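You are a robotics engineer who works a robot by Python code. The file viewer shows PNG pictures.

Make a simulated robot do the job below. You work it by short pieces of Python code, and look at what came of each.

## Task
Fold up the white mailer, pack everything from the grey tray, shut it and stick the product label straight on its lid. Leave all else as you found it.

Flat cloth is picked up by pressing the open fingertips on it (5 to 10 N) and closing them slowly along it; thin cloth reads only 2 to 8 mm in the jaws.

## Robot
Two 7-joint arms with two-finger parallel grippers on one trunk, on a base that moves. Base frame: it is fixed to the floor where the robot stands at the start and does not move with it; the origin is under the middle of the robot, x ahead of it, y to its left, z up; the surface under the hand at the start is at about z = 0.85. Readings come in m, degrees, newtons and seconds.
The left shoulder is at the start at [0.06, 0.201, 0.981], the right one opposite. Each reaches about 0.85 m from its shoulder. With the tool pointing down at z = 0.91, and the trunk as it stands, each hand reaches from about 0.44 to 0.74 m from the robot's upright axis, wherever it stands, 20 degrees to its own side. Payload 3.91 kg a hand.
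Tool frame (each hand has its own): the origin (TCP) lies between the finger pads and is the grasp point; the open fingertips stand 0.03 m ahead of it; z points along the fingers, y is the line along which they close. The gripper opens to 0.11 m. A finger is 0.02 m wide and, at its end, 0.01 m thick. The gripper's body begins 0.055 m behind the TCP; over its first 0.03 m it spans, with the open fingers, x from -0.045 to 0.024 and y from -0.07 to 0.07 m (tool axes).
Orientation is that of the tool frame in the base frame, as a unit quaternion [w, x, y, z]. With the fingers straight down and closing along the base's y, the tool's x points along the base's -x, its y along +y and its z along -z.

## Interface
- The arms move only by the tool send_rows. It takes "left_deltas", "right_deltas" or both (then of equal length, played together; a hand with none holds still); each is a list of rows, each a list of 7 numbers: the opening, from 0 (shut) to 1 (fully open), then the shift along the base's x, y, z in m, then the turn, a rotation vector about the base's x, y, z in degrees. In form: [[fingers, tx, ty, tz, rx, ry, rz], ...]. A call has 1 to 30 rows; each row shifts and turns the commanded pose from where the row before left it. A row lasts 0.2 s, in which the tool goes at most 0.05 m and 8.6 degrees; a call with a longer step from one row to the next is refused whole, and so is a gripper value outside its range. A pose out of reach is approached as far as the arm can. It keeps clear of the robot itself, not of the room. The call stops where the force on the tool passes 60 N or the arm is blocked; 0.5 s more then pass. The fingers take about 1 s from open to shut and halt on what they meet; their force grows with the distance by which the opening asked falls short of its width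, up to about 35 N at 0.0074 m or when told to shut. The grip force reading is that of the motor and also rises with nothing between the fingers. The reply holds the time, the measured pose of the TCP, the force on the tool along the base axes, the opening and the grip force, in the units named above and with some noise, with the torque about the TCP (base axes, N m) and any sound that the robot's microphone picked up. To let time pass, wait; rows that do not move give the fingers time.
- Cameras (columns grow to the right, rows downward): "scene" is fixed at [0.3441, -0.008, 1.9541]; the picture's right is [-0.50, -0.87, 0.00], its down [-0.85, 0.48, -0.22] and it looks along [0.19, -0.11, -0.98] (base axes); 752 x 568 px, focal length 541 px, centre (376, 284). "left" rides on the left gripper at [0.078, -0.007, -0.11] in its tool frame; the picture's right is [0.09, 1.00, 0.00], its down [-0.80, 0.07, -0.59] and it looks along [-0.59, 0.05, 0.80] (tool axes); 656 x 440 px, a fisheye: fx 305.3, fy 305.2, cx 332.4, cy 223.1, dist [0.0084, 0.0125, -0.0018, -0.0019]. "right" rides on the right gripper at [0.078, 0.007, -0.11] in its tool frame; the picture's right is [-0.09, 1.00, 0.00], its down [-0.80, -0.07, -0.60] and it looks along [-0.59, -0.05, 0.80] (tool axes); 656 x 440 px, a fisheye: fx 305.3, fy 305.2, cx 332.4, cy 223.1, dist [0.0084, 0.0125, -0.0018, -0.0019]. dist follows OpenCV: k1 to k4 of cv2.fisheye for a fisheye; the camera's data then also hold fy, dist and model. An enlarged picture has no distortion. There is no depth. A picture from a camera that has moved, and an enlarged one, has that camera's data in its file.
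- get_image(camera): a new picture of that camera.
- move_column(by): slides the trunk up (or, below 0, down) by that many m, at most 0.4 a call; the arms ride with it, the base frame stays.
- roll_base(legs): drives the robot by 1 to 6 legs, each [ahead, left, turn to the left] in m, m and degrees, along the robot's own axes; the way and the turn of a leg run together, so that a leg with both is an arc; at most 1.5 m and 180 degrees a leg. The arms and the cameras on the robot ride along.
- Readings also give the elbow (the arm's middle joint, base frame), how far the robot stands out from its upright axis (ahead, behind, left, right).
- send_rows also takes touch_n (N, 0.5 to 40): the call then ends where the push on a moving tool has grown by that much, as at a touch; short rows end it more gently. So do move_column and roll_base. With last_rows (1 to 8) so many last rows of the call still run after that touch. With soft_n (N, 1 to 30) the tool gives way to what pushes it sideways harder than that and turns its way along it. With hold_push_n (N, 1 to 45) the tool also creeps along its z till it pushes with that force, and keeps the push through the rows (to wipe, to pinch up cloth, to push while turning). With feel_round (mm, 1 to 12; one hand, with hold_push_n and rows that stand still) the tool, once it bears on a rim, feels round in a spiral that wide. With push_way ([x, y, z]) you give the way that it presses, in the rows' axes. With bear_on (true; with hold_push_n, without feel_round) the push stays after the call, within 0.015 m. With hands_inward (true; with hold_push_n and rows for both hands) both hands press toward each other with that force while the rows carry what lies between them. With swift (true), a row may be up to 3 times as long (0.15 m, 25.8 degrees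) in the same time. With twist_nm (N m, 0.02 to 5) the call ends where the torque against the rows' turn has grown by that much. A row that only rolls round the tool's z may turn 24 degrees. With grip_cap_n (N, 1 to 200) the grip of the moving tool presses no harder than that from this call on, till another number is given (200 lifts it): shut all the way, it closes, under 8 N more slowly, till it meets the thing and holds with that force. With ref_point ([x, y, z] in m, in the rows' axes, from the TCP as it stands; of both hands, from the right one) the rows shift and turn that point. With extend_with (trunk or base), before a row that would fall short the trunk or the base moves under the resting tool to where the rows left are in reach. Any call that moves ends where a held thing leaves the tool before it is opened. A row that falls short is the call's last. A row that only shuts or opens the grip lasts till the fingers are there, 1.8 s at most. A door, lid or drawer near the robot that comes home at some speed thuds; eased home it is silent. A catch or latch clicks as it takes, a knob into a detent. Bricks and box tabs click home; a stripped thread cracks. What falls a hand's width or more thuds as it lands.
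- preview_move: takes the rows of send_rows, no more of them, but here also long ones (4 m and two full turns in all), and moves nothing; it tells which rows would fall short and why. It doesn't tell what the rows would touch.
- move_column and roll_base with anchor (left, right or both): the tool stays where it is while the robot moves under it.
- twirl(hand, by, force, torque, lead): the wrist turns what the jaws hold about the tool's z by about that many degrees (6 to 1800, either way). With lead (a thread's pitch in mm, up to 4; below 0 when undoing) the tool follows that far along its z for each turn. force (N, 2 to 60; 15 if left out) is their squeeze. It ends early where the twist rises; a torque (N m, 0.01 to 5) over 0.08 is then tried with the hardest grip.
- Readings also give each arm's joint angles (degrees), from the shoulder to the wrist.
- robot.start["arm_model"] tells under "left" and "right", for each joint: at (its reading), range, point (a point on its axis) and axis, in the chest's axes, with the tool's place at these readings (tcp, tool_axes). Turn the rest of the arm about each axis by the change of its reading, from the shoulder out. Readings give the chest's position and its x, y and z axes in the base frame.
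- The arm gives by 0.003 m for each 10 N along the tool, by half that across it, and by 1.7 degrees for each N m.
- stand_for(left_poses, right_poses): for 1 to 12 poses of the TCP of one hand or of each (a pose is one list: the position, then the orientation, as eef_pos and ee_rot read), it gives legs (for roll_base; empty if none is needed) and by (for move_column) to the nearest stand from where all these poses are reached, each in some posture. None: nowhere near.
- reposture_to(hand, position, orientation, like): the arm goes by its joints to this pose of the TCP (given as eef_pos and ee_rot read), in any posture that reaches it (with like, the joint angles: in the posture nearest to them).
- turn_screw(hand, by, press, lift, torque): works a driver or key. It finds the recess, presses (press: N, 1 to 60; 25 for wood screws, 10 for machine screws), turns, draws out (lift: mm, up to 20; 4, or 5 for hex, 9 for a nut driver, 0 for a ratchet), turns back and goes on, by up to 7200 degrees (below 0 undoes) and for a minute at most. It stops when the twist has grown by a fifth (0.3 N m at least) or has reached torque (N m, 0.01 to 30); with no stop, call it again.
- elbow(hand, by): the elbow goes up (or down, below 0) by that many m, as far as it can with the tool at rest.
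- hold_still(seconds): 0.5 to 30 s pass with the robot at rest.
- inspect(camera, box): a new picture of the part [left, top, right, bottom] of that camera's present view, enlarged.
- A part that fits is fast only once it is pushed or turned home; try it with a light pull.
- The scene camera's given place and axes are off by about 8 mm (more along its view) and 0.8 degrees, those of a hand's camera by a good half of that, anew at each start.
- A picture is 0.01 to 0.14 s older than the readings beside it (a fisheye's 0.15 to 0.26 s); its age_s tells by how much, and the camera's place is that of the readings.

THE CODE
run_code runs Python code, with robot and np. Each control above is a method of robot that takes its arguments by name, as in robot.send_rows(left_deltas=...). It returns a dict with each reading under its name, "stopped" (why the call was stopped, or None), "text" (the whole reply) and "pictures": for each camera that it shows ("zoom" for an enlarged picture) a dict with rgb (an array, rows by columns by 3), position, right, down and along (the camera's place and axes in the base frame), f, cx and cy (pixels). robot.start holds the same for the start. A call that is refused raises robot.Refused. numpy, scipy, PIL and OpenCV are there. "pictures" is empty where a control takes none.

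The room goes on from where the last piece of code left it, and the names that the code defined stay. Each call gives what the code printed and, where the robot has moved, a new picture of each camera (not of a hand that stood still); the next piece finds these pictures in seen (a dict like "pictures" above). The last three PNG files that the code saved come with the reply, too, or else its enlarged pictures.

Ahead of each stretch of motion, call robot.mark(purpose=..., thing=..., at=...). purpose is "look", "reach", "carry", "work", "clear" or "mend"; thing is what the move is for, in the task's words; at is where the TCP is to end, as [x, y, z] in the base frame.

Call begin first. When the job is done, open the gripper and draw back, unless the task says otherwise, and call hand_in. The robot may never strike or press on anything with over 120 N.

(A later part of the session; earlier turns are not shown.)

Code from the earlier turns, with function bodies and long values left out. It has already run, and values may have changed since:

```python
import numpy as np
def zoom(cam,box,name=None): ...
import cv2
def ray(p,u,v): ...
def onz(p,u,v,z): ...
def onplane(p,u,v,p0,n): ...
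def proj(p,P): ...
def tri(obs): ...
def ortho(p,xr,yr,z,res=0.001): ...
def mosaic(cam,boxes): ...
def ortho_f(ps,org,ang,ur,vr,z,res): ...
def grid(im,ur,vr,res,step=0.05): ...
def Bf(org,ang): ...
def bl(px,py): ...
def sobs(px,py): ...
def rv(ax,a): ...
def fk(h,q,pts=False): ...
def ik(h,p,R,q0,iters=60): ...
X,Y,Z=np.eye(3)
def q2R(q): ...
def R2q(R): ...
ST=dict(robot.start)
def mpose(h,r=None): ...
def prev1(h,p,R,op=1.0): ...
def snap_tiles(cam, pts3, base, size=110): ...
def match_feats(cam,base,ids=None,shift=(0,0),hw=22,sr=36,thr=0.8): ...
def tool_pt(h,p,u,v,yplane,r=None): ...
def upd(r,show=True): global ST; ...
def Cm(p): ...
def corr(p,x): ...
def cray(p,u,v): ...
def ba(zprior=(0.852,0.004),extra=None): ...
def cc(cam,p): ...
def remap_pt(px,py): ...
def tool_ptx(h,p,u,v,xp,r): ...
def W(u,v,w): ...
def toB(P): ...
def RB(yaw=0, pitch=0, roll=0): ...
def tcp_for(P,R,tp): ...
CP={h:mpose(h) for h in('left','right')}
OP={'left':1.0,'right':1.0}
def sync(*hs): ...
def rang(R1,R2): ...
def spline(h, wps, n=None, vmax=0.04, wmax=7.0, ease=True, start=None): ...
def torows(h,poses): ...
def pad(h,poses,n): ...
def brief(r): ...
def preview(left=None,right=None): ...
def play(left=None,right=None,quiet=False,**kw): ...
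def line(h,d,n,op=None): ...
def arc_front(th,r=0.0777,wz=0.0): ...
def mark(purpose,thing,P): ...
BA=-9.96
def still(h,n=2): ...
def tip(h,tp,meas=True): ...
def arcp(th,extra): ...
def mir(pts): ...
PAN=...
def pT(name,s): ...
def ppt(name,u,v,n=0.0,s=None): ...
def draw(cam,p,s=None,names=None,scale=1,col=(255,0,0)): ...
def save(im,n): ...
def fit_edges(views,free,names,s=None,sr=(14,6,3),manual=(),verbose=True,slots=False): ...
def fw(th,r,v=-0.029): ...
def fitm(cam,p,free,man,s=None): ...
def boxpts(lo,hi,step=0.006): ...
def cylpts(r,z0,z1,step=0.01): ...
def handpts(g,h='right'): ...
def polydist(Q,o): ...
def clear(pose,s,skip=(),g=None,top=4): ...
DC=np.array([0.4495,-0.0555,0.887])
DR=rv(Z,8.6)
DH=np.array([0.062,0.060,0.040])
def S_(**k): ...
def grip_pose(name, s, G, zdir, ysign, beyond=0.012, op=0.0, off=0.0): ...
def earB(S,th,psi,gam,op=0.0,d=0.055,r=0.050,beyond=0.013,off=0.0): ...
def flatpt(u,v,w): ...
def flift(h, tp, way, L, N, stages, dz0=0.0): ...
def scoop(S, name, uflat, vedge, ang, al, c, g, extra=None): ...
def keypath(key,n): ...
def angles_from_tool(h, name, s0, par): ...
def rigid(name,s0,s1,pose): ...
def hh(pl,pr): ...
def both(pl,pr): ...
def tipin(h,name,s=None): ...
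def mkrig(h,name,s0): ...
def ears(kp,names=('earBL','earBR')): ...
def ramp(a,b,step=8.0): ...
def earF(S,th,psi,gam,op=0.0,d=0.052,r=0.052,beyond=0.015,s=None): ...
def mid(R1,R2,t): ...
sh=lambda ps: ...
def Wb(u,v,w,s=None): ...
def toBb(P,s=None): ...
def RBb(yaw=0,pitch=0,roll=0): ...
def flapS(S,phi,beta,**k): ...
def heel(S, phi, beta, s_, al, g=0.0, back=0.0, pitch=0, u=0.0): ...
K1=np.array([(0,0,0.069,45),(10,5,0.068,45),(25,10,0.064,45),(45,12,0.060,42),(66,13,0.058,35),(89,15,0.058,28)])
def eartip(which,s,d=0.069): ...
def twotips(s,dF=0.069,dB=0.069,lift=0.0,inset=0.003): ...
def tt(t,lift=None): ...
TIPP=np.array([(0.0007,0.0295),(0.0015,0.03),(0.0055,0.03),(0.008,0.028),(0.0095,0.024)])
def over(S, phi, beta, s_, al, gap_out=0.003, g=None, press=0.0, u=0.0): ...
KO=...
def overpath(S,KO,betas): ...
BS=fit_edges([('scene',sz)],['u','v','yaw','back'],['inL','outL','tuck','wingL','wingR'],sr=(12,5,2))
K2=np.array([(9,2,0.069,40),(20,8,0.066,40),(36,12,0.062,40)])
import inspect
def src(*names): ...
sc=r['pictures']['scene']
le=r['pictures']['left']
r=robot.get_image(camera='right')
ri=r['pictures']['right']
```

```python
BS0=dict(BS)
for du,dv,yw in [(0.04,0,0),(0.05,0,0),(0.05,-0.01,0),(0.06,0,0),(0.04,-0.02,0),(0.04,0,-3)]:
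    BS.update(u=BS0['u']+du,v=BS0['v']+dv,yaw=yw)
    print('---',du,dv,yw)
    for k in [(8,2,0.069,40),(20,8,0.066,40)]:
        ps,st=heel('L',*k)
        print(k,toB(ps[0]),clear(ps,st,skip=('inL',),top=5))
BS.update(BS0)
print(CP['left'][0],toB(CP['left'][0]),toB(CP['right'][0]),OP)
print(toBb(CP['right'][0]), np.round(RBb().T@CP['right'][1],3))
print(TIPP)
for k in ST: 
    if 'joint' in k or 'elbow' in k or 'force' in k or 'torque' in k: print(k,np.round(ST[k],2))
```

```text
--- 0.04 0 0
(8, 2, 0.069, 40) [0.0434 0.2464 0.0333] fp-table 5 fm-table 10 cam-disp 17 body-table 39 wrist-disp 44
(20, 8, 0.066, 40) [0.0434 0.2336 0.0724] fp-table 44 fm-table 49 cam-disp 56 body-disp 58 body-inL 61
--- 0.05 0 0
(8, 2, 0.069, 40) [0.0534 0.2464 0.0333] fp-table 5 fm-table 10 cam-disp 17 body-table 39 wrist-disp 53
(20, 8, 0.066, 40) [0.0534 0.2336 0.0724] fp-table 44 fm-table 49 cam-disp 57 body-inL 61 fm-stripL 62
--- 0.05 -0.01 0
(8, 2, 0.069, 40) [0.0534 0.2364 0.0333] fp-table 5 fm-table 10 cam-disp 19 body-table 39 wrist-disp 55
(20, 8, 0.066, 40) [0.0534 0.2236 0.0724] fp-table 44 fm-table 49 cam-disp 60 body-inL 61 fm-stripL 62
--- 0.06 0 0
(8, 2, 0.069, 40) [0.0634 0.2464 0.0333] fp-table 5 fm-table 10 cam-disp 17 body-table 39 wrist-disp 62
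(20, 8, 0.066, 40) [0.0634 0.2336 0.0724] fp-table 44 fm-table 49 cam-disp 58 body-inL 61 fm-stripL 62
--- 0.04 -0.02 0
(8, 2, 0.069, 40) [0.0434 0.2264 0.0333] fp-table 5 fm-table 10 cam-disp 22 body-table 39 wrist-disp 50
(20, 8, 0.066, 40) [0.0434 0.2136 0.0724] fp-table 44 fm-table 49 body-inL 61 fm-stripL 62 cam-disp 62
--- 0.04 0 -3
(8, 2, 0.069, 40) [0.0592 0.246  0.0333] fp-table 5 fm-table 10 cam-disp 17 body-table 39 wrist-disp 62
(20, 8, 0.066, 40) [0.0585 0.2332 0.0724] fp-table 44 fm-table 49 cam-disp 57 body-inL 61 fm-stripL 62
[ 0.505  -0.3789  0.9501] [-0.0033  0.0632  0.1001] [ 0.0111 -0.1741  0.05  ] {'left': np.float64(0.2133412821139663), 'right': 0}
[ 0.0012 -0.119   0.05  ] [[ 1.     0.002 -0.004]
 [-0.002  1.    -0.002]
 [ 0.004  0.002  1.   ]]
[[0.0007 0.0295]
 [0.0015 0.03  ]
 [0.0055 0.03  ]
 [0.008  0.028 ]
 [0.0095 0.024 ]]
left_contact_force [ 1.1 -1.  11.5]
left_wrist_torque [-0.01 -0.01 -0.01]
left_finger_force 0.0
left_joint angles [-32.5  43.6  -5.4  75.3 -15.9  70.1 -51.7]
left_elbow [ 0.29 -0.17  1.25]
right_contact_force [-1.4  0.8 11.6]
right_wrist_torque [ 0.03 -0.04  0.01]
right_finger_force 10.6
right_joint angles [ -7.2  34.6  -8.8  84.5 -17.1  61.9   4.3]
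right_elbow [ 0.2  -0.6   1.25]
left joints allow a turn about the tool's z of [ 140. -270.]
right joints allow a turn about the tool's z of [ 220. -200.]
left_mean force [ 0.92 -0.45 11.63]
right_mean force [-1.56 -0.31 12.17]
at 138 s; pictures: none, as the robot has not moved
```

```python
def pT(name,s):
    par,hp,ax,_=PAN[name]
    if par is None:
        R=rv(Z,BA+s['yaw']); t=W(s['u'],s['v'],s['w'])
        if s.get('tilt',0):
            Ri=rv(X,s['tilt']); h=np.array([0,-0.126,-0.0018]); return R@Ri,R@(h-Ri@h)+t
        return R,t
    R,t=pT(par,s); Ri=rv(ax,s[name]); h=np.array([*hp,0.]); return R@Ri,R@(h-Ri@h)+t
BS.update(BS0); BS['tilt']=0.0; BS0=dict(BS)
goal=dict(u=BS0['u']+0.046,v=BS0['v']-0.008,yaw=0.0)
pR0=(CP['right'][0]+[0,0,0.0002],CP['right'][1],0.0)   # measured pose = unloaded pose
def sstep(x): x=np.clip(x,0,1); return x*x*(3-2*x)
def boxst(a,t): return dict(BS0,**{k:BS0[k]+(goal[k]-BS0[k])*a for k in goal},tilt=t)
BS.update(goal); pre,_=heel('L',8,2,0.069,40); BS.update(BS0)
preL=(pre[0]+rv(Z,BA)@np.array([0,0.032,0.022]),pre[1],0.0)
wp=[(W(-0.003,0.068,0.128),RB(-84,0,0),0.15),(W(0.022,0.18,0.135),RB(-42,0,-15),0.0),(W(0.045,0.255,0.095),RB(-8,0,-35),0.0),preL]
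Lp=spline('left',wp); n=len(Lp); print(n)
sts=[boxst(sstep((i-2)/8),6.5*sstep((i-6)/8)) for i in range(n)]
Rp=[rigid('base',BS0,s,pR0) for s in sts]
for i in range(n): print(i,toB(Lp[i][0]),clear(Lp[i],sts[i]),'|',hh(Lp[i],Rp[i]))
print(toB(Rp[-1][0]),toB(ppt('inL',0,0.2858,0,sts[-1])))
preview(Lp,Rp)
```

```text
18
0 [-0.0032  0.0652  0.1171] fp-earBL 17 fm-earFL 17 fm-earBL 31 fp-earFL 32 | 125
1 [-0.0027  0.0711  0.1289] fp-earBL 27 fm-earFL 27 body-lid 32 body-wingL 33 | 136
2 [-0.001   0.0822  0.1309] body-wingL 28 fp-earBL 28 fm-earFL 30 body-lid 31 | 149
3 [0.0018 0.0965 0.1324] body-wingL 25 fp-earBL 30 fm-earFL 34 fm-earBL 37 | 165
4 [0.0054 0.113  0.1335] body-wingL 26 fp-earBL 38 fm-earFL 39 fm-earBL 40 | 186
5 [0.0095 0.1305 0.1342] body-wingL 36 fm-earFL 48 fm-earBL 50 fp-earBL 51 | 207
6 [0.0138 0.1481 0.1347] body-wingL 52 fm-earFL 60 fm-earBL 64 fp-earFL 65 | 229
7 [0.018  0.1647 0.1349] body-wingL 66 fm-earFL 74 fm-earBL 78 fp-earFL 78 | 249
8 [0.0218 0.1792 0.135 ] body-wingL 85 fm-earFL 86 fm-earBL 91 fp-earFL 91 | 267
9 [0.0253 0.1919 0.1341] fp-inL 84 fm-inL 87 fm-stripL 97 fp-stripL 97 | 286
10 [0.0289 0.2041 0.1311] fp-inL 73 fm-inL 76 fm-stripL 92 fp-stripL 93 | 306
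11 [0.0326 0.2157 0.1263] fp-inL 59 fm-inL 63 fm-stripL 88 fp-stripL 89 | 323
12 [0.0362 0.227  0.1197] fp-inL 45 fm-inL 49 fm-stripL 85 fp-table 88 | 339
13 [0.0397 0.2379 0.1114] fp-inL 34 fm-inL 37 fp-table 80 fm-table 84 | 351
14 [0.043  0.2485 0.1017] fp-inL 29 fm-inL 29 fp-table 71 fm-table 76 | 363
15 [0.0461 0.2588 0.0888] fm-inL 24 fp-inL 25 fp-table 59 fm-table 64 | 374
16 [0.0483 0.2666 0.0673] fm-inL 19 fp-inL 27 fp-table 38 fm-table 44 | 384
17 [0.0494 0.2704 0.0553] fm-inL 25 fp-table 27 fm-table 32 fp-inL 34 | 390
[ 0.0506 -0.1881  0.0507] [0.0494 0.2196 0.0484]
preview 18 every row is in reach
at 138 s; pictures: scene
```

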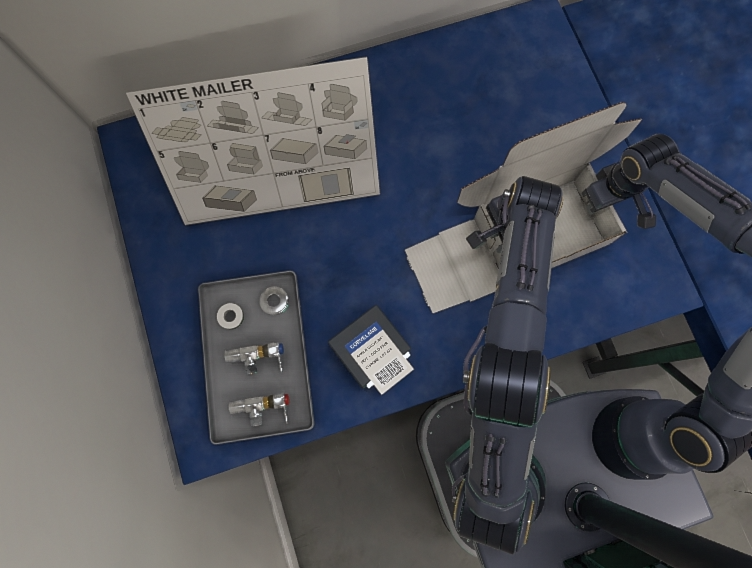

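```python
CP['left']=(CP['left'][0]-[0,0,0.005],CP['left'][1]); CP['right']=(CP['right'][0]-[0,0,0.0045],CP['right'][1])
mark('reach','left side flap of the mailer',Lp[-1][0])
r=play(Lp,Rp,grip_cap_n=200)
BS.update(sts[-1])
```

```text
t 142.4 stopped None
 left B[0.0481 0.2705 0.0543] F[-0.3  0.4 -0.8] w 0.0000 g 27.5 err [-1.3  0.1 -1. ] 0.6deg
 right B[ 0.0512 -0.1856  0.0501] F[ 0.1 -0.4  3.3] w 0.0088 g 34.8 err [ 0.5  2.4 -0.6] 0.6deg 
  >> left joints allow a turn about the tool's z of: [200.0, -210.0] | right joints allow a turn about the tool's z of: [210.0, -190.0]
at 142 s; pictures: scene, right, left
```

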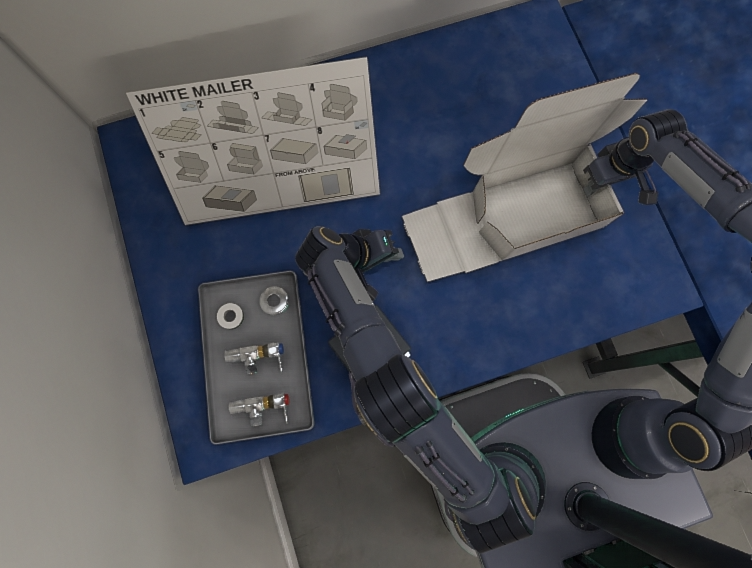

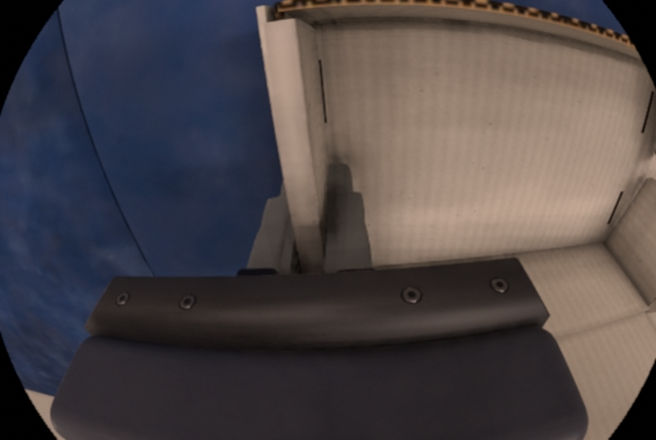

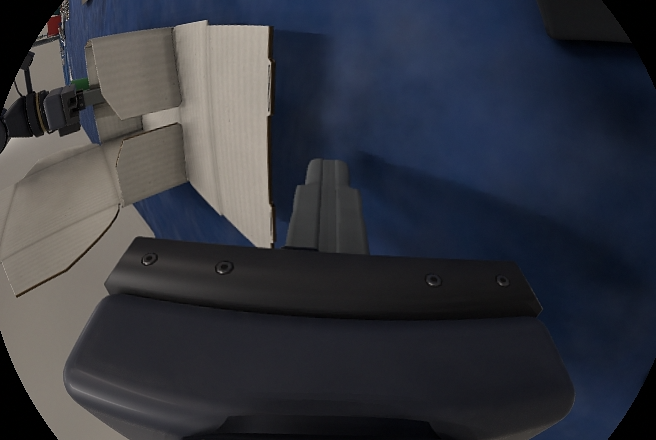

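```python
sz=zoom('scene',[390,60,660,300])
pl=seen['left']
s=fit_edges([('scene',sz),('left',pl)],['u','v','yaw','tilt','outL'],['outL','stripL','inL'],sr=(14,6,3))
s=fit_edges([('scene',sz)],['back'],['wingL','tuck','wingR'],s=s,sr=(14,6,3))
print(toB(ppt('inL',0,0.2858,0,s)))
save(draw('scene',sz,s),'a.png'); save(draw('left',pl,s,scale=2),'b.png'); save(sz['rgb'],'c.png')
```

```text
fit n 180 med 0.25 {'u': 0.049, 'v': -0.0624, 'yaw': 0.5326, 'tilt': 5.7733, 'outL': 0.6535}
fit n 129 med 1.0 {'back': 87.8547}
[0.0463 0.2209 0.045 ]
at 142 s; pictures: a.png, b.png, c.png
```

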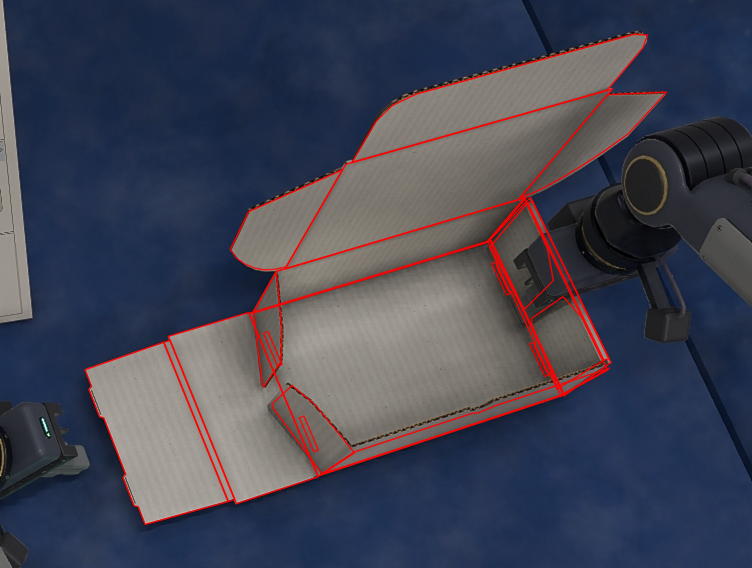

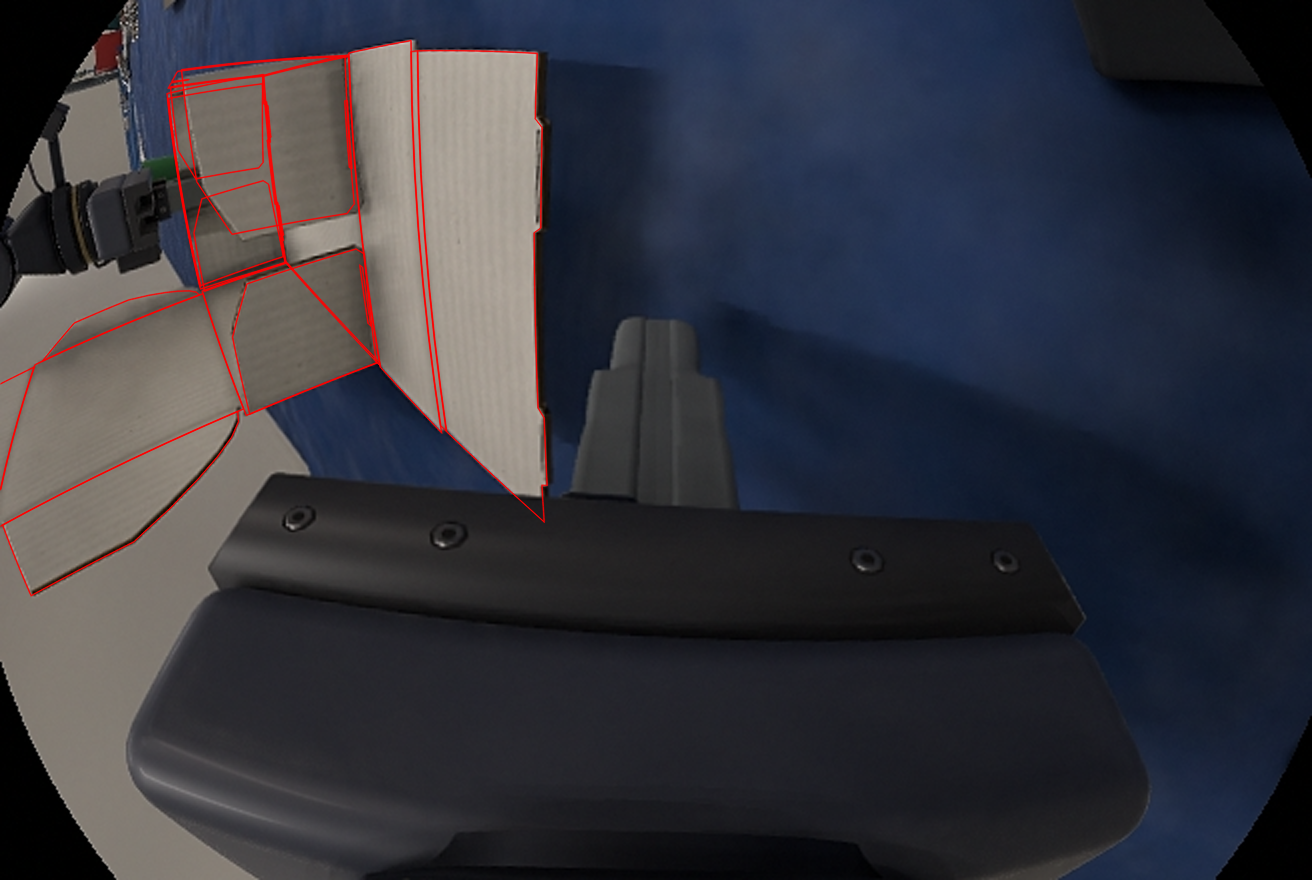

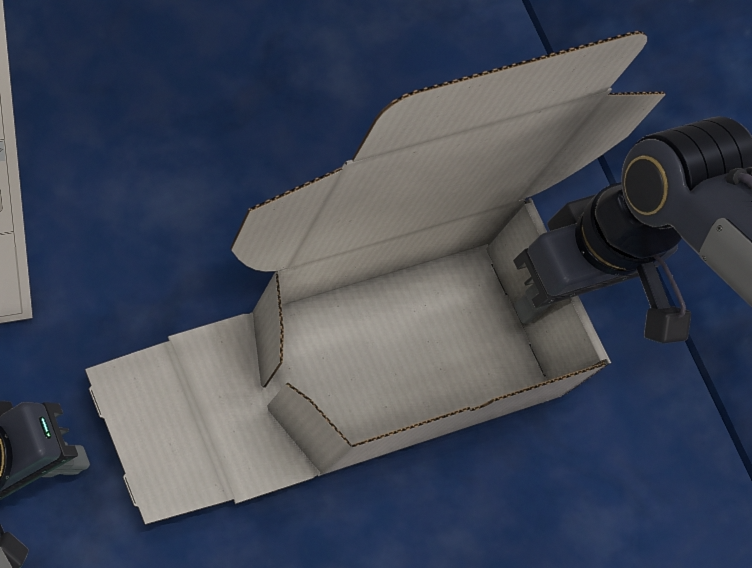

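```python
sT=dict(s); 
BS.update(u=s['u'],v=s['v'],yaw=s['yaw'],tilt=0.0,front=88,back=88)
sync('left')
pRt=(CP['right'][0],CP['right'][1],0.0)
under,_=heel('L',10,3,0.067,40)
K3=np.array([[10,3,0.067,40],[20,7,0.065,40],[29,10,0.063,40],[38,12,0.061,40]],float)
L1=spline('left',[(under[0]+rv(Z,BA)@np.array([0,0.018,0.002]),under[1],0.0),under],n=4)
L2=[heel('L',*k)[0] for k in keypath(K3,7)]
Lp=L1+L2
ts=[6.5]*4+[5.3,3.3,1.2,-0.4,-1.0]+[-1.0]*2
sa=S_(tilt=6.5)
Rp=[rigid('base',sa,S_(tilt=t),pRt) for t in ts]
for i,p in enumerate(L1): print(toB(p[0]),clear(p,sT))
for k in keypath(K3,7):
    p,st=heel('L',*k); print(toB(p[0]),clear(p,st,skip=('inL',)))
if preview(Lp,Rp):
    mark('work','left side flap of the mailer',Lp[-1][0])
    r=play(Lp+[Lp[-1]]*2,Rp)
```

```text
[0.0472 0.2662 0.0485] fp-table 20 fm-inL 22 fm-table 26 fp-inL 31
[0.0462 0.256  0.041 ] fp-table 12 fm-inL 16 fm-table 18 cam-disp 24
[0.0462 0.2437 0.0389] fm-inL 5 fp-table 10 fm-table 16 fp-inL 20
[0.0462 0.2368 0.0386] fm-inL 0 fp-table 10 fp-inL 15 fm-table 16
[0.0462 0.2331 0.053 ] fp-table 24 fm-table 30 cam-disp 38 body-disp 57
[0.0462 0.2282 0.0662] fp-table 37 fm-table 43 cam-disp 52 body-disp 60
[0.0463 0.2225 0.078 ] fp-table 49 fm-table 55 body-inL 60 fm-stripL 60
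[0.0464 0.2161 0.0885] fm-stripL 59 body-inL 59 fp-table 60 fp-stripL 63
[0.0464 0.209  0.0983] fm-stripL 58 body-inL 59 fp-stripL 61 fm-outL 64
[0.0465 0.2012 0.1073] fm-stripL 57 body-inL 58 fp-stripL 59 fm-outL 63
[0.0466 0.1928 0.1155] fm-stripL 57 fp-stripL 57 body-inL 58 fm-outL 63
preview 11 every row is in reach
t 145.2 stopped None
 left B[0.0487 0.1947 0.1159] F[-0.4  0.9 -3.1] w 0.0000 g 27.1 err [2.1 1.8 0.4] 0.4deg
 right B[ 0.0526 -0.1789  0.0496] F[ 0.4 -1.   2.3] w 0.0089 g 34.7 err [ 2.1  2.6 -0.6] 1.7deg 
  >> left joints allow a turn about the tool's z of: [210.0, -200.0] | right joints allow a turn about the tool's z of: [210.0, -190.0]
at 145 s; pictures: scene, right, left
```

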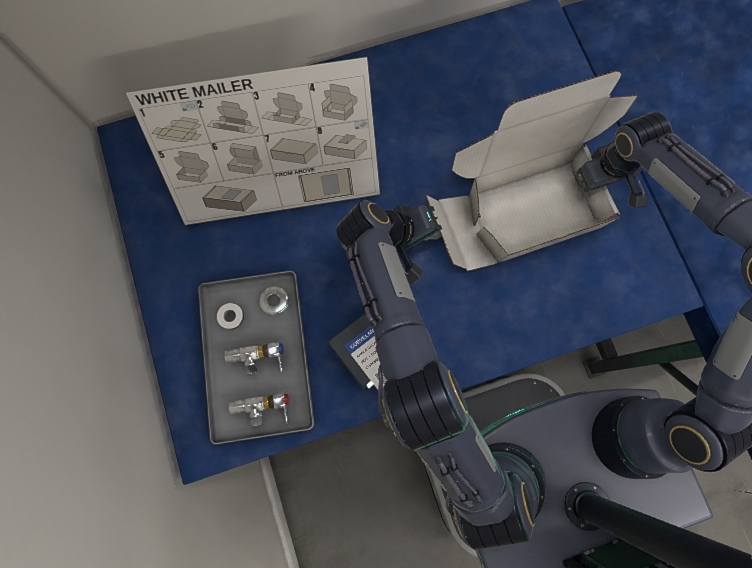

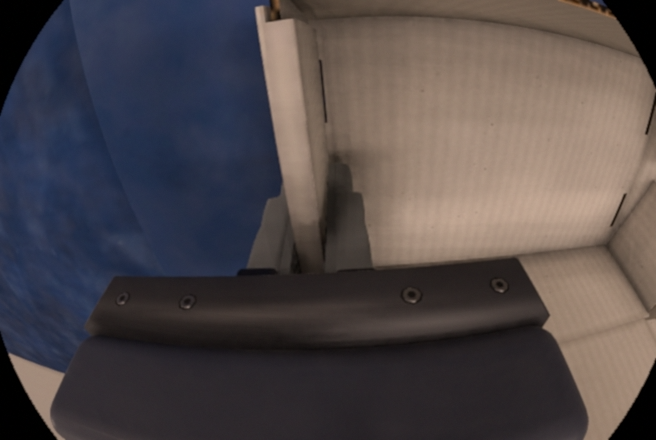

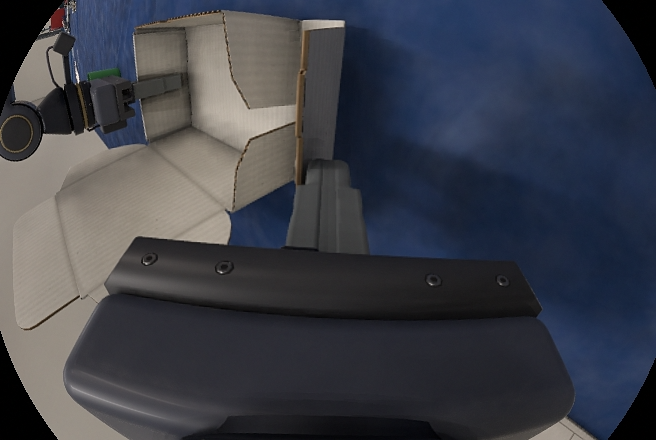

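```python
sz=zoom('scene',[405,60,675,300]); pl=seen['left']
s=flapS('L',24,40,back=83,front=84,tilt=1.0)
s=fit_edges([('scene',sz)],['back'],['wingL','tuck','wingR'],s=s,sr=(30,14,6,3))
s=fit_edges([('scene',sz),('left',pl)],['u','v','yaw','tilt','outL','inL','back'],['outL','stripL','inL','wingL','tuck','wingR'],s=s,sr=(14,6,3))
save(draw('scene',sz,s),'a.png'); save(draw('left',pl,s,scale=2),'b.png'); save(sz['rgb'],'c.png')
print(ST['left_contact_force'],ST['left_mean force'],ST['right_wrist_torque'])
```

```text
fit n 131 med 1.02 {'back': 84.6208}
fit n 303 med 0.65 {'u': 0.0502, 'v': -0.062, 'yaw': -0.0103, 'tilt': 0.7021, 'outL': 22.7349, 'inL': 20.7275, 'back': 84.8958}
[-0.2, 0.9, -3.1] [0.25, 0.71, -2.32] [0.67, -0.12, 0.02]
at 145 s; pictures: a.png, b.png, c.png
```

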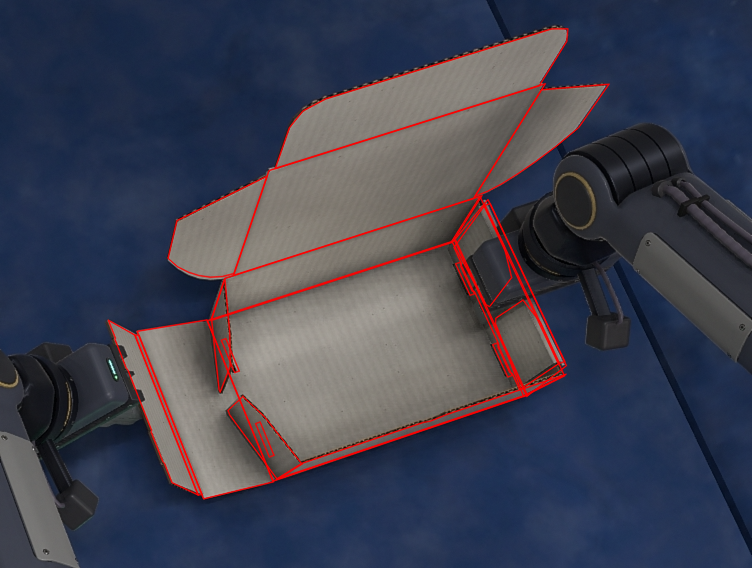

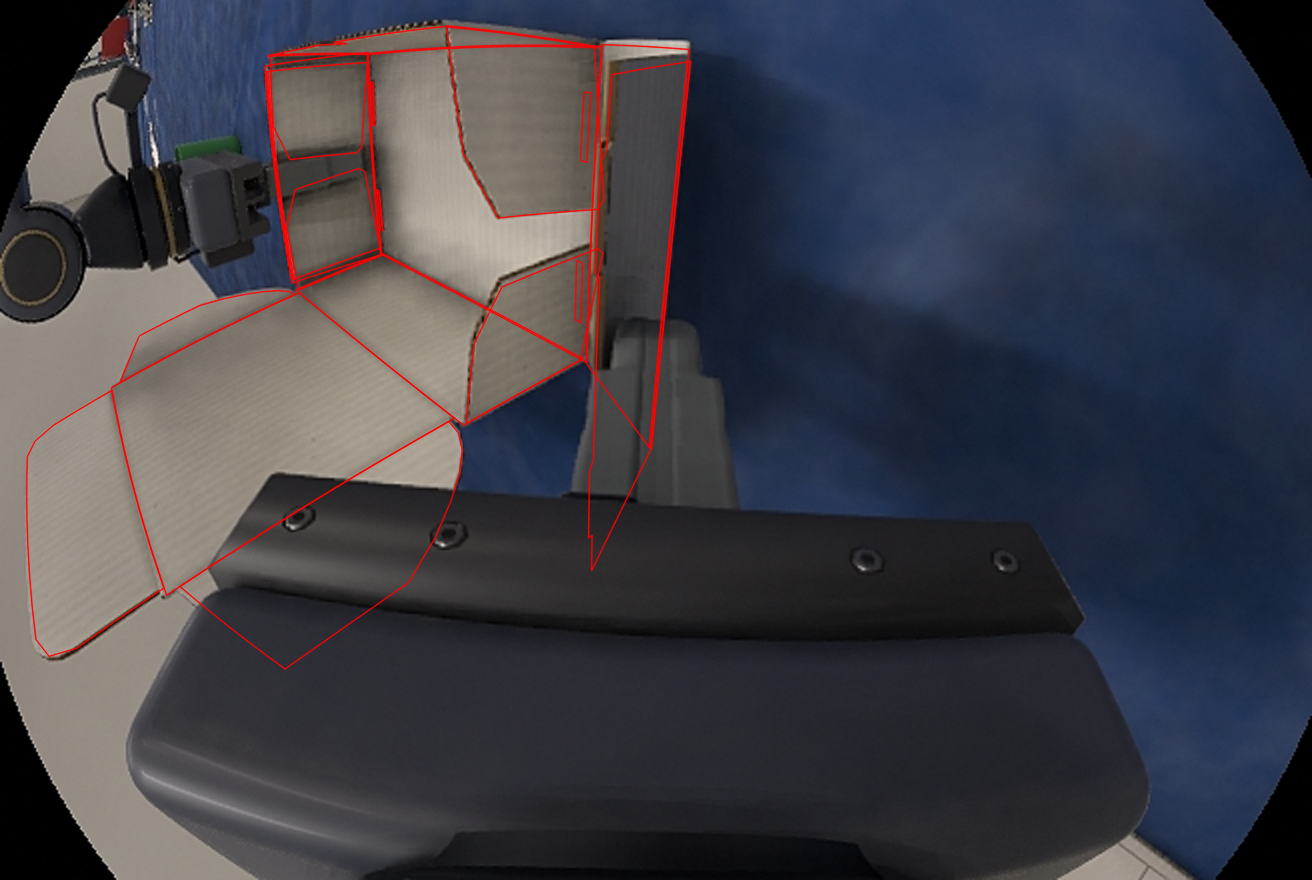

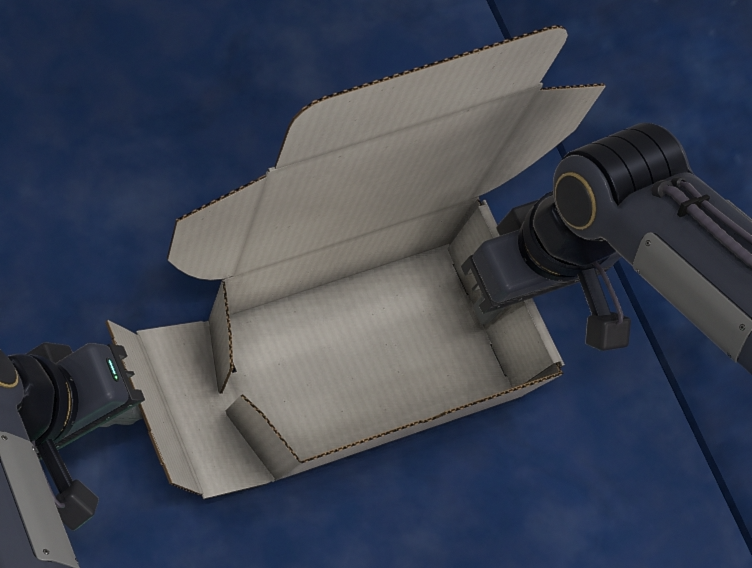

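```python
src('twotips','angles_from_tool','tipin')
sJ=dict(s); BS.update(u=0.050,v=-0.0622,yaw=0.1,tilt=0.0,front=85,back=85)
print(tipin('left','inL',sJ) if False else '', toBb(mpose('left')[0]))
for sx in (0.06,0.065,0.07,0.074): print(sx,toB(heel('L',22.7+0.7,41,sx,40)[0][0]))
K4=np.array([[23,40,0.070,40],[16,26,0.068,40],[10,13,0.066,40]],float)
Lp=[heel('L',*k)[0] for k in keypath(K4,5)]
stl=flapS('L',10,13)
pr=mpose('right'); 
aboveE=(Wb(0,0.128,0.122),RBb(90),0.085/0.11)
R1=[(CP['right'][0],CP['right'][1],0.0)]*2+[(CP['right'][0],CP['right'][1],0.3)]*3
R2=spline('right',[(Wb(0.002,-0.116,0.112),RBb(8),0.35),(Wb(0,-0.06,0.14),RBb(35),0.5),(Wb(0,0.07,0.14),RBb(80),0.75),aboveE],start=R1[-1])
Rp=R1+R2
for i,p in enumerate(Rp): print(i,toBb(p[0]),clear(p,stl),'|',hh(Lp[min(i,4)],p))
for p,k in zip(Lp,keypath(K4,5)): print(toB(p[0]),clear(p,flapS('L',k[0],k[1]),skip=('inL',)))
preview(Lp,Rp)
```

```text
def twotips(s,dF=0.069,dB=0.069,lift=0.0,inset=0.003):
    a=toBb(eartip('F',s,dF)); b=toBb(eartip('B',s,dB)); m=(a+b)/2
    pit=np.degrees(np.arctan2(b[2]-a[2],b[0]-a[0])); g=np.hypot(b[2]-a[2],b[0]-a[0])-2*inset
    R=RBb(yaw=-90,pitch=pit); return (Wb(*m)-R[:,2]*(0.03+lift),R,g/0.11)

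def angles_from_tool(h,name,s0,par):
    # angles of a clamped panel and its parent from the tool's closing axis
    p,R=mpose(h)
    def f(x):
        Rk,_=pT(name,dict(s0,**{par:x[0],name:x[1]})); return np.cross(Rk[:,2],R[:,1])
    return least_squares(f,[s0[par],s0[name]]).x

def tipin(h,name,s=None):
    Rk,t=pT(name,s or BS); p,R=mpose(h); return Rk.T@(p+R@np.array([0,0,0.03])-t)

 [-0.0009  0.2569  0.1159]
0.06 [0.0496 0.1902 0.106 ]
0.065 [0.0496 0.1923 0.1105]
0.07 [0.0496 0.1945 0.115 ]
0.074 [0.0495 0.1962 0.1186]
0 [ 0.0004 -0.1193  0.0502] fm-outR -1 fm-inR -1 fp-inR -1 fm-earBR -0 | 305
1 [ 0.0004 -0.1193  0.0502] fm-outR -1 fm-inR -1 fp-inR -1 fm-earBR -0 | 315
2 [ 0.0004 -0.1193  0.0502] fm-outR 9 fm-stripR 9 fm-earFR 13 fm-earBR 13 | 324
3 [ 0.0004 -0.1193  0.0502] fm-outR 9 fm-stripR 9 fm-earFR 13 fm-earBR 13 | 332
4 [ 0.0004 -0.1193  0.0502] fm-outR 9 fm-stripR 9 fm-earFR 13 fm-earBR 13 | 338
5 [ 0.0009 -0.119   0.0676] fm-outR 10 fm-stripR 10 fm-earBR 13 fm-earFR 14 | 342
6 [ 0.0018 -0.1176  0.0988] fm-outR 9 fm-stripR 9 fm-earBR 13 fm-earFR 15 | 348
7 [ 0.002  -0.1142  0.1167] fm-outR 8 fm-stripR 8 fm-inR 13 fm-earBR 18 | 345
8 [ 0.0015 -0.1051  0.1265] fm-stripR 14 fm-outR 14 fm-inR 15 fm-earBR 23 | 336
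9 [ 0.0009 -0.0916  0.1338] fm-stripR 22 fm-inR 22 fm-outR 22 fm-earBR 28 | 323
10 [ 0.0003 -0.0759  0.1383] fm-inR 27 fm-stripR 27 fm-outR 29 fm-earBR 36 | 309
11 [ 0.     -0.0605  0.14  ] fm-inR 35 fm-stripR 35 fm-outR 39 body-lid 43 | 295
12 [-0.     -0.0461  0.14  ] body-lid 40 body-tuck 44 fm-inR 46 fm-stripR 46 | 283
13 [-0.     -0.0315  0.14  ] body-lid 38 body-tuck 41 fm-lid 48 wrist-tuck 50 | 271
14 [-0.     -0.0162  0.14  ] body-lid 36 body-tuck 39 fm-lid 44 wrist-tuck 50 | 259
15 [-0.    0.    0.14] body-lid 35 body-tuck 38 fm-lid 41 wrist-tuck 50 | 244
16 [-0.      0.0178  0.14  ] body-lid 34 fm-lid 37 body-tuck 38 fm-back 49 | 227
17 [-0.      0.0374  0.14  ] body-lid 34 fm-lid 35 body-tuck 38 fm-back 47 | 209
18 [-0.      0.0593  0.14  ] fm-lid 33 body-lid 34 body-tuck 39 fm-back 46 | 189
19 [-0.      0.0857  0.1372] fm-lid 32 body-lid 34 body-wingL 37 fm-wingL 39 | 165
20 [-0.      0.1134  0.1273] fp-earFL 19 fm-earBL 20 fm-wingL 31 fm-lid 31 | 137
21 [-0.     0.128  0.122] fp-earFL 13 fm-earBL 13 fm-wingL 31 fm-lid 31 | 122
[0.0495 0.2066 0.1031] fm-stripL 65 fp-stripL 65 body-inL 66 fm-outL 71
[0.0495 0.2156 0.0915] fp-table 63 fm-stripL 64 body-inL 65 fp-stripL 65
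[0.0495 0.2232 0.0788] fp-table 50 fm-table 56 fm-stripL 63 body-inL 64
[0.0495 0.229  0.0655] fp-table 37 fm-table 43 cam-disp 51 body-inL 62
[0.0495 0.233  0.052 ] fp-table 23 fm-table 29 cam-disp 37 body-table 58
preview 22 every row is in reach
at 145 s; pictures: scene
```

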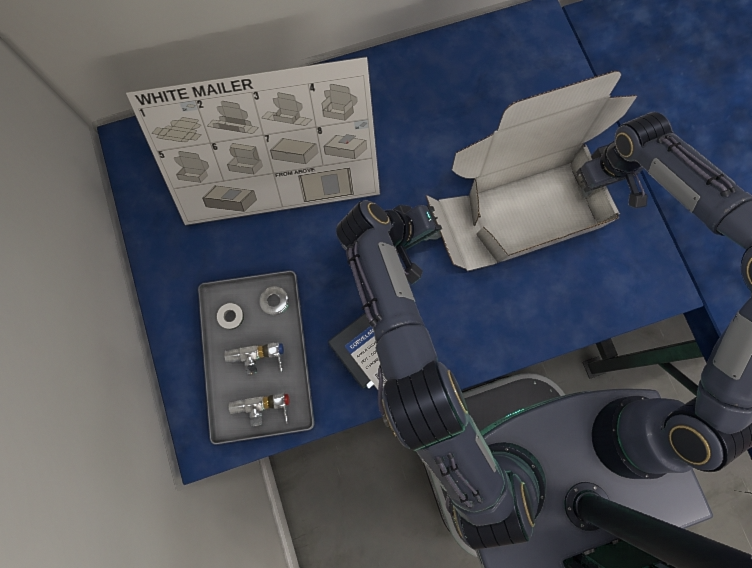

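```python
R1=[(CP['right'][0],CP['right'][1],0.0)]*3+[(CP['right'][0],CP['right'][1],0.3)]*3
Rp=R1+R2
mark('mend','left ears of the mailer',Rp[-1][0])
r=play(Lp,Rp)
```

```text
t 151.0 stopped None
 left B[0.0536 0.2331 0.0527] F[-0.3 -0.2 -0.6] w 0.0000 g 27.5 err [4.1 0.1 0.7] 0.3deg
 right B[0.0489 0.0645 0.1193] F[-1.2 -0.3  1.3] w 0.0839 g 0.1 err [-0.9 -1.3 -2.7] 0.6deg 
  >> left joints allow a turn about the tool's z of: [200.0, -210.0] | right joints allow a turn about the tool's z of: [250.0, -130.0]
at 151 s; pictures: scene, right, left
```

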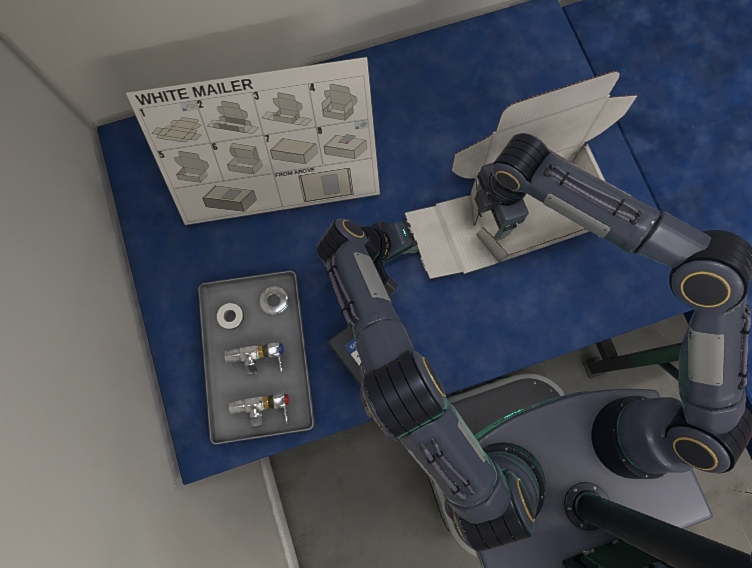

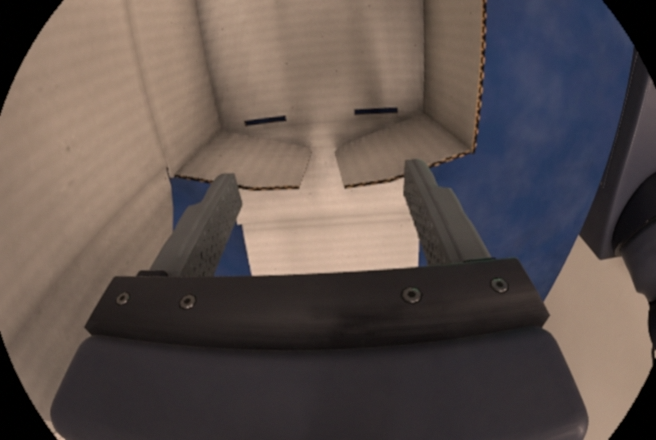

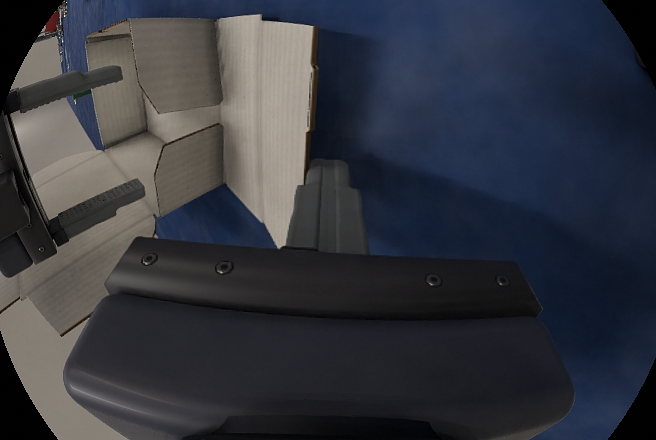

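```python
sz=zoom('scene',[390,60,660,300]); pl=seen['left']; pr_=seen['right']
s=flapS('L',9,10,tilt=0.5)
s=fit_edges([('scene',sz),('left',pl)],['u','v','yaw','tilt','outL','inL','back'],['outL','stripL','inL','wingL','tuck','wingR'],s=s,sr=(14,6,3))
print(toB(ppt('inL',0,0.2858,0,s)))
save(draw('scene',sz,s),'a.png'); save(draw('left',pl,s,scale=2),'b.png'); save(draw('right',pr_,s,scale=2),'c.png')
```

```text
fit n 319 med 0.5 {'u': 0.0499, 'v': -0.0638, 'yaw': 0.0375, 'tilt': -0.1163, 'outL': 11.2446, 'inL': 6.7264, 'back': 84.6926}
[0.0497 0.2143 0.0479]
at 151 s; pictures: a.png, b.png, c.png
```

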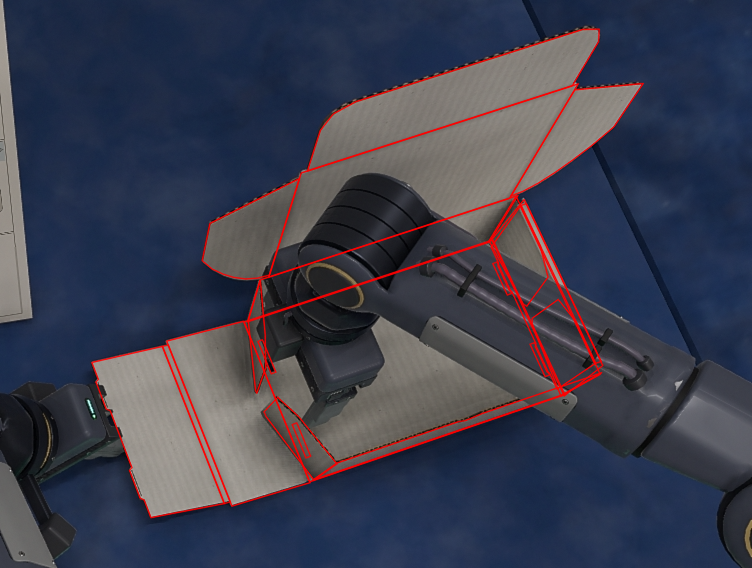

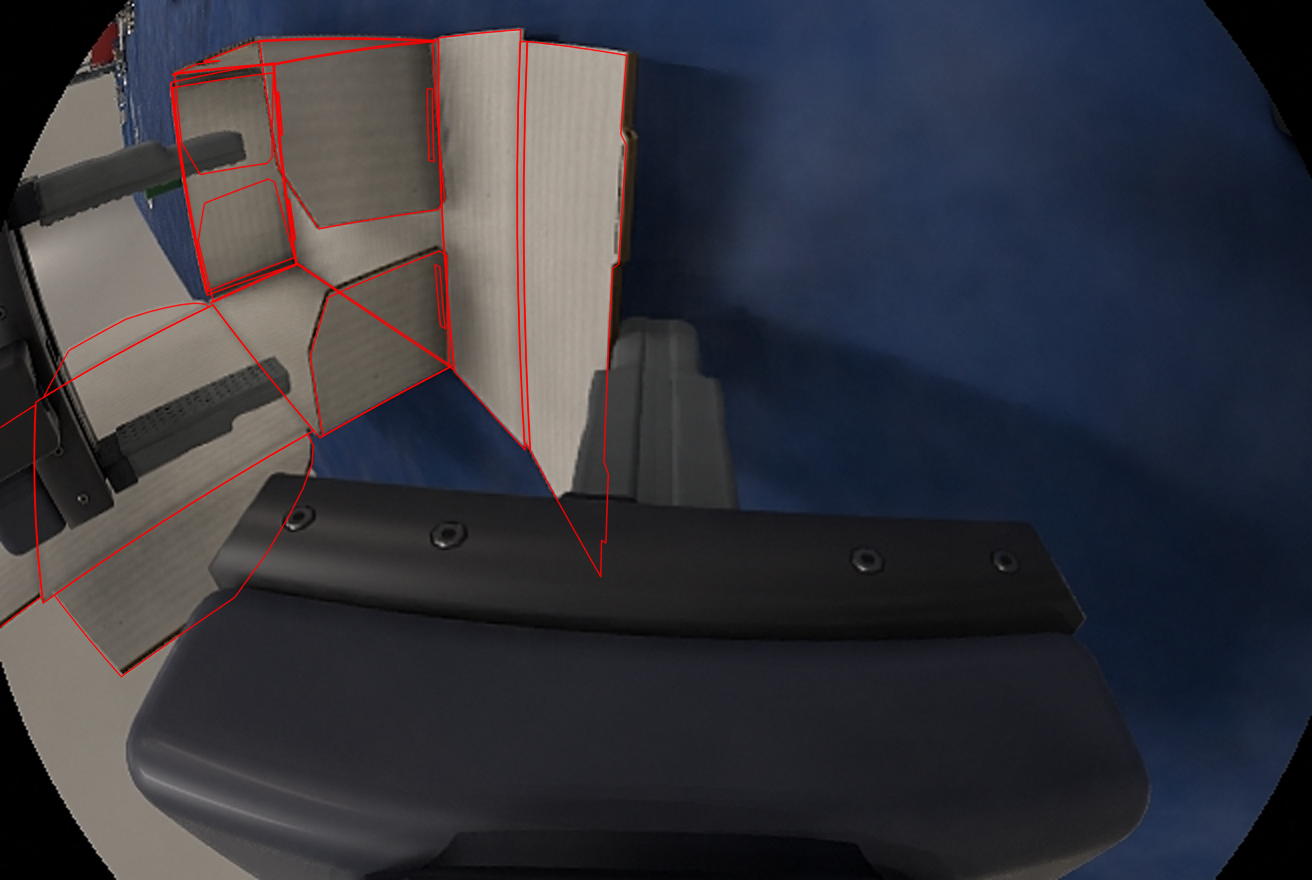

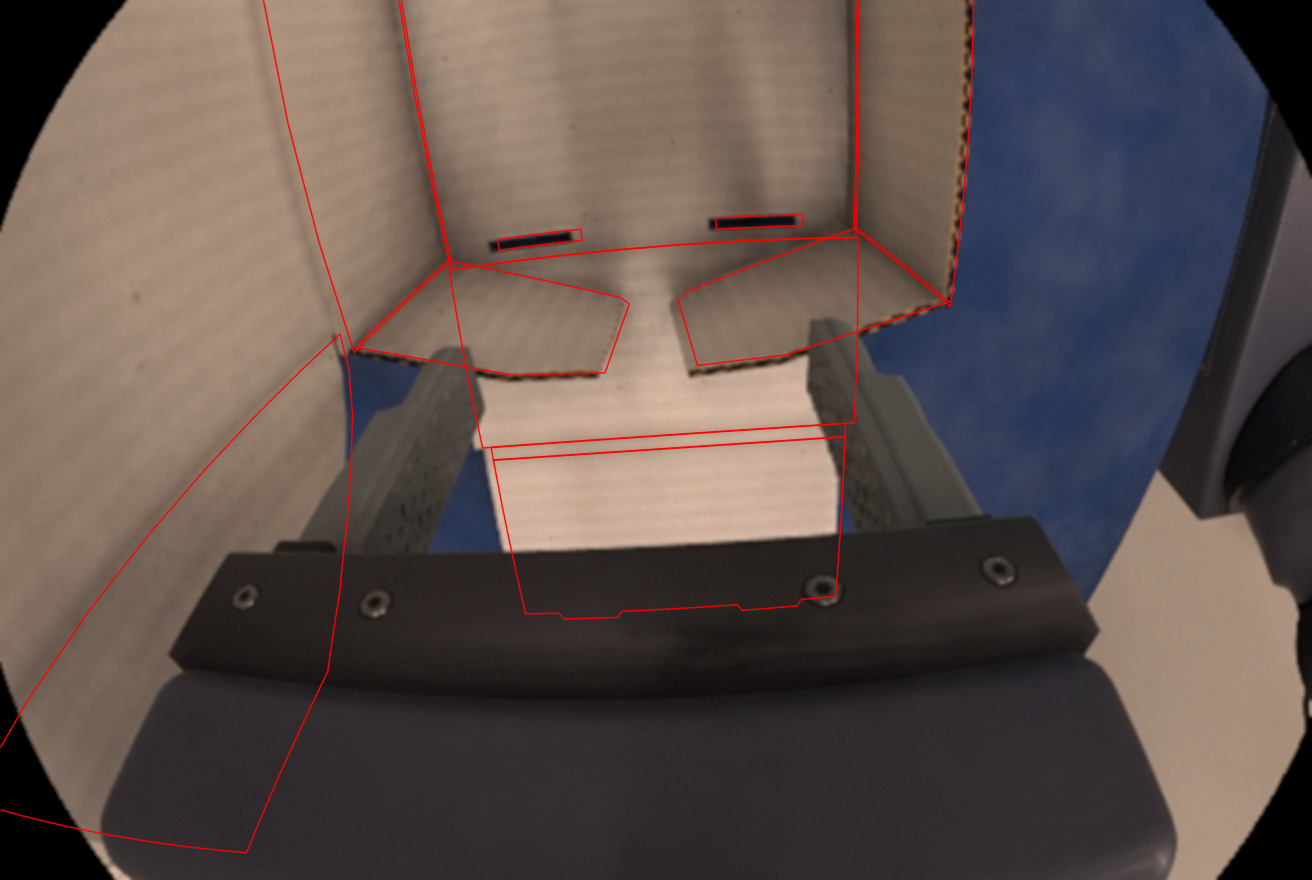

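```python
BS.update(u=0.0495,v=-0.0636,yaw=0.05,tilt=0.0,front=85,back=85)
sync('right')
def ftip(u,v,w,R,op): return (Wb(u,v,w)-R[:,2]*0.03,R,op)
op=OP['right']
Rp=[ftip(0,0.130,0.085,RBb(90),op),ftip(0,0.1315,0.0805,RBb(90),op)]; Rp+= [Rp[-1]]*3
for a in (0.12,0.35,0.6,0.85,1.0): Rp.append(ftip(0,0.1315-0.025*a,0.0805,RBb(90,0,12*a*a),op))
Rp+=[Rp[-1]]*2
print(np.round(Rp[-1][1][:,2]@rv(Z,BA),3),toBb(Rp[-1][0]))
if preview(None,Rp):
    mark('work','left ears of the mailer',Rp[-1][0])
    r=play(None,Rp,hold_push_n=8,push_way=[0,0,-1],bear_on=True)
print(toBb(ST['right_eef_pos']+q2R(ST['right_ee_rot'])[:,2]*0.03))
```

```text
[-0.     0.208 -0.978] [0.     0.1003 0.1098]
preview 12 every row is in reach
t 153.6 stopped None
 left B[0.0532 0.2332 0.0531] F[ 0.2  1.2 -0.2] w 0.0000 g 27.6 err [3.7 0.2 1.1] 0.3deg
 right B[0.05   0.0356 0.1051] F[1.3 0.4 8.4] w 0.0841 g 0.1 err [ 0.6 -1.1 -4.7] 0.1deg 
  >> right joints allow a turn about the tool's z of: [270.0, -120.0]
[0.0006 0.1054 0.0758]
at 154 s; pictures: scene, right
```

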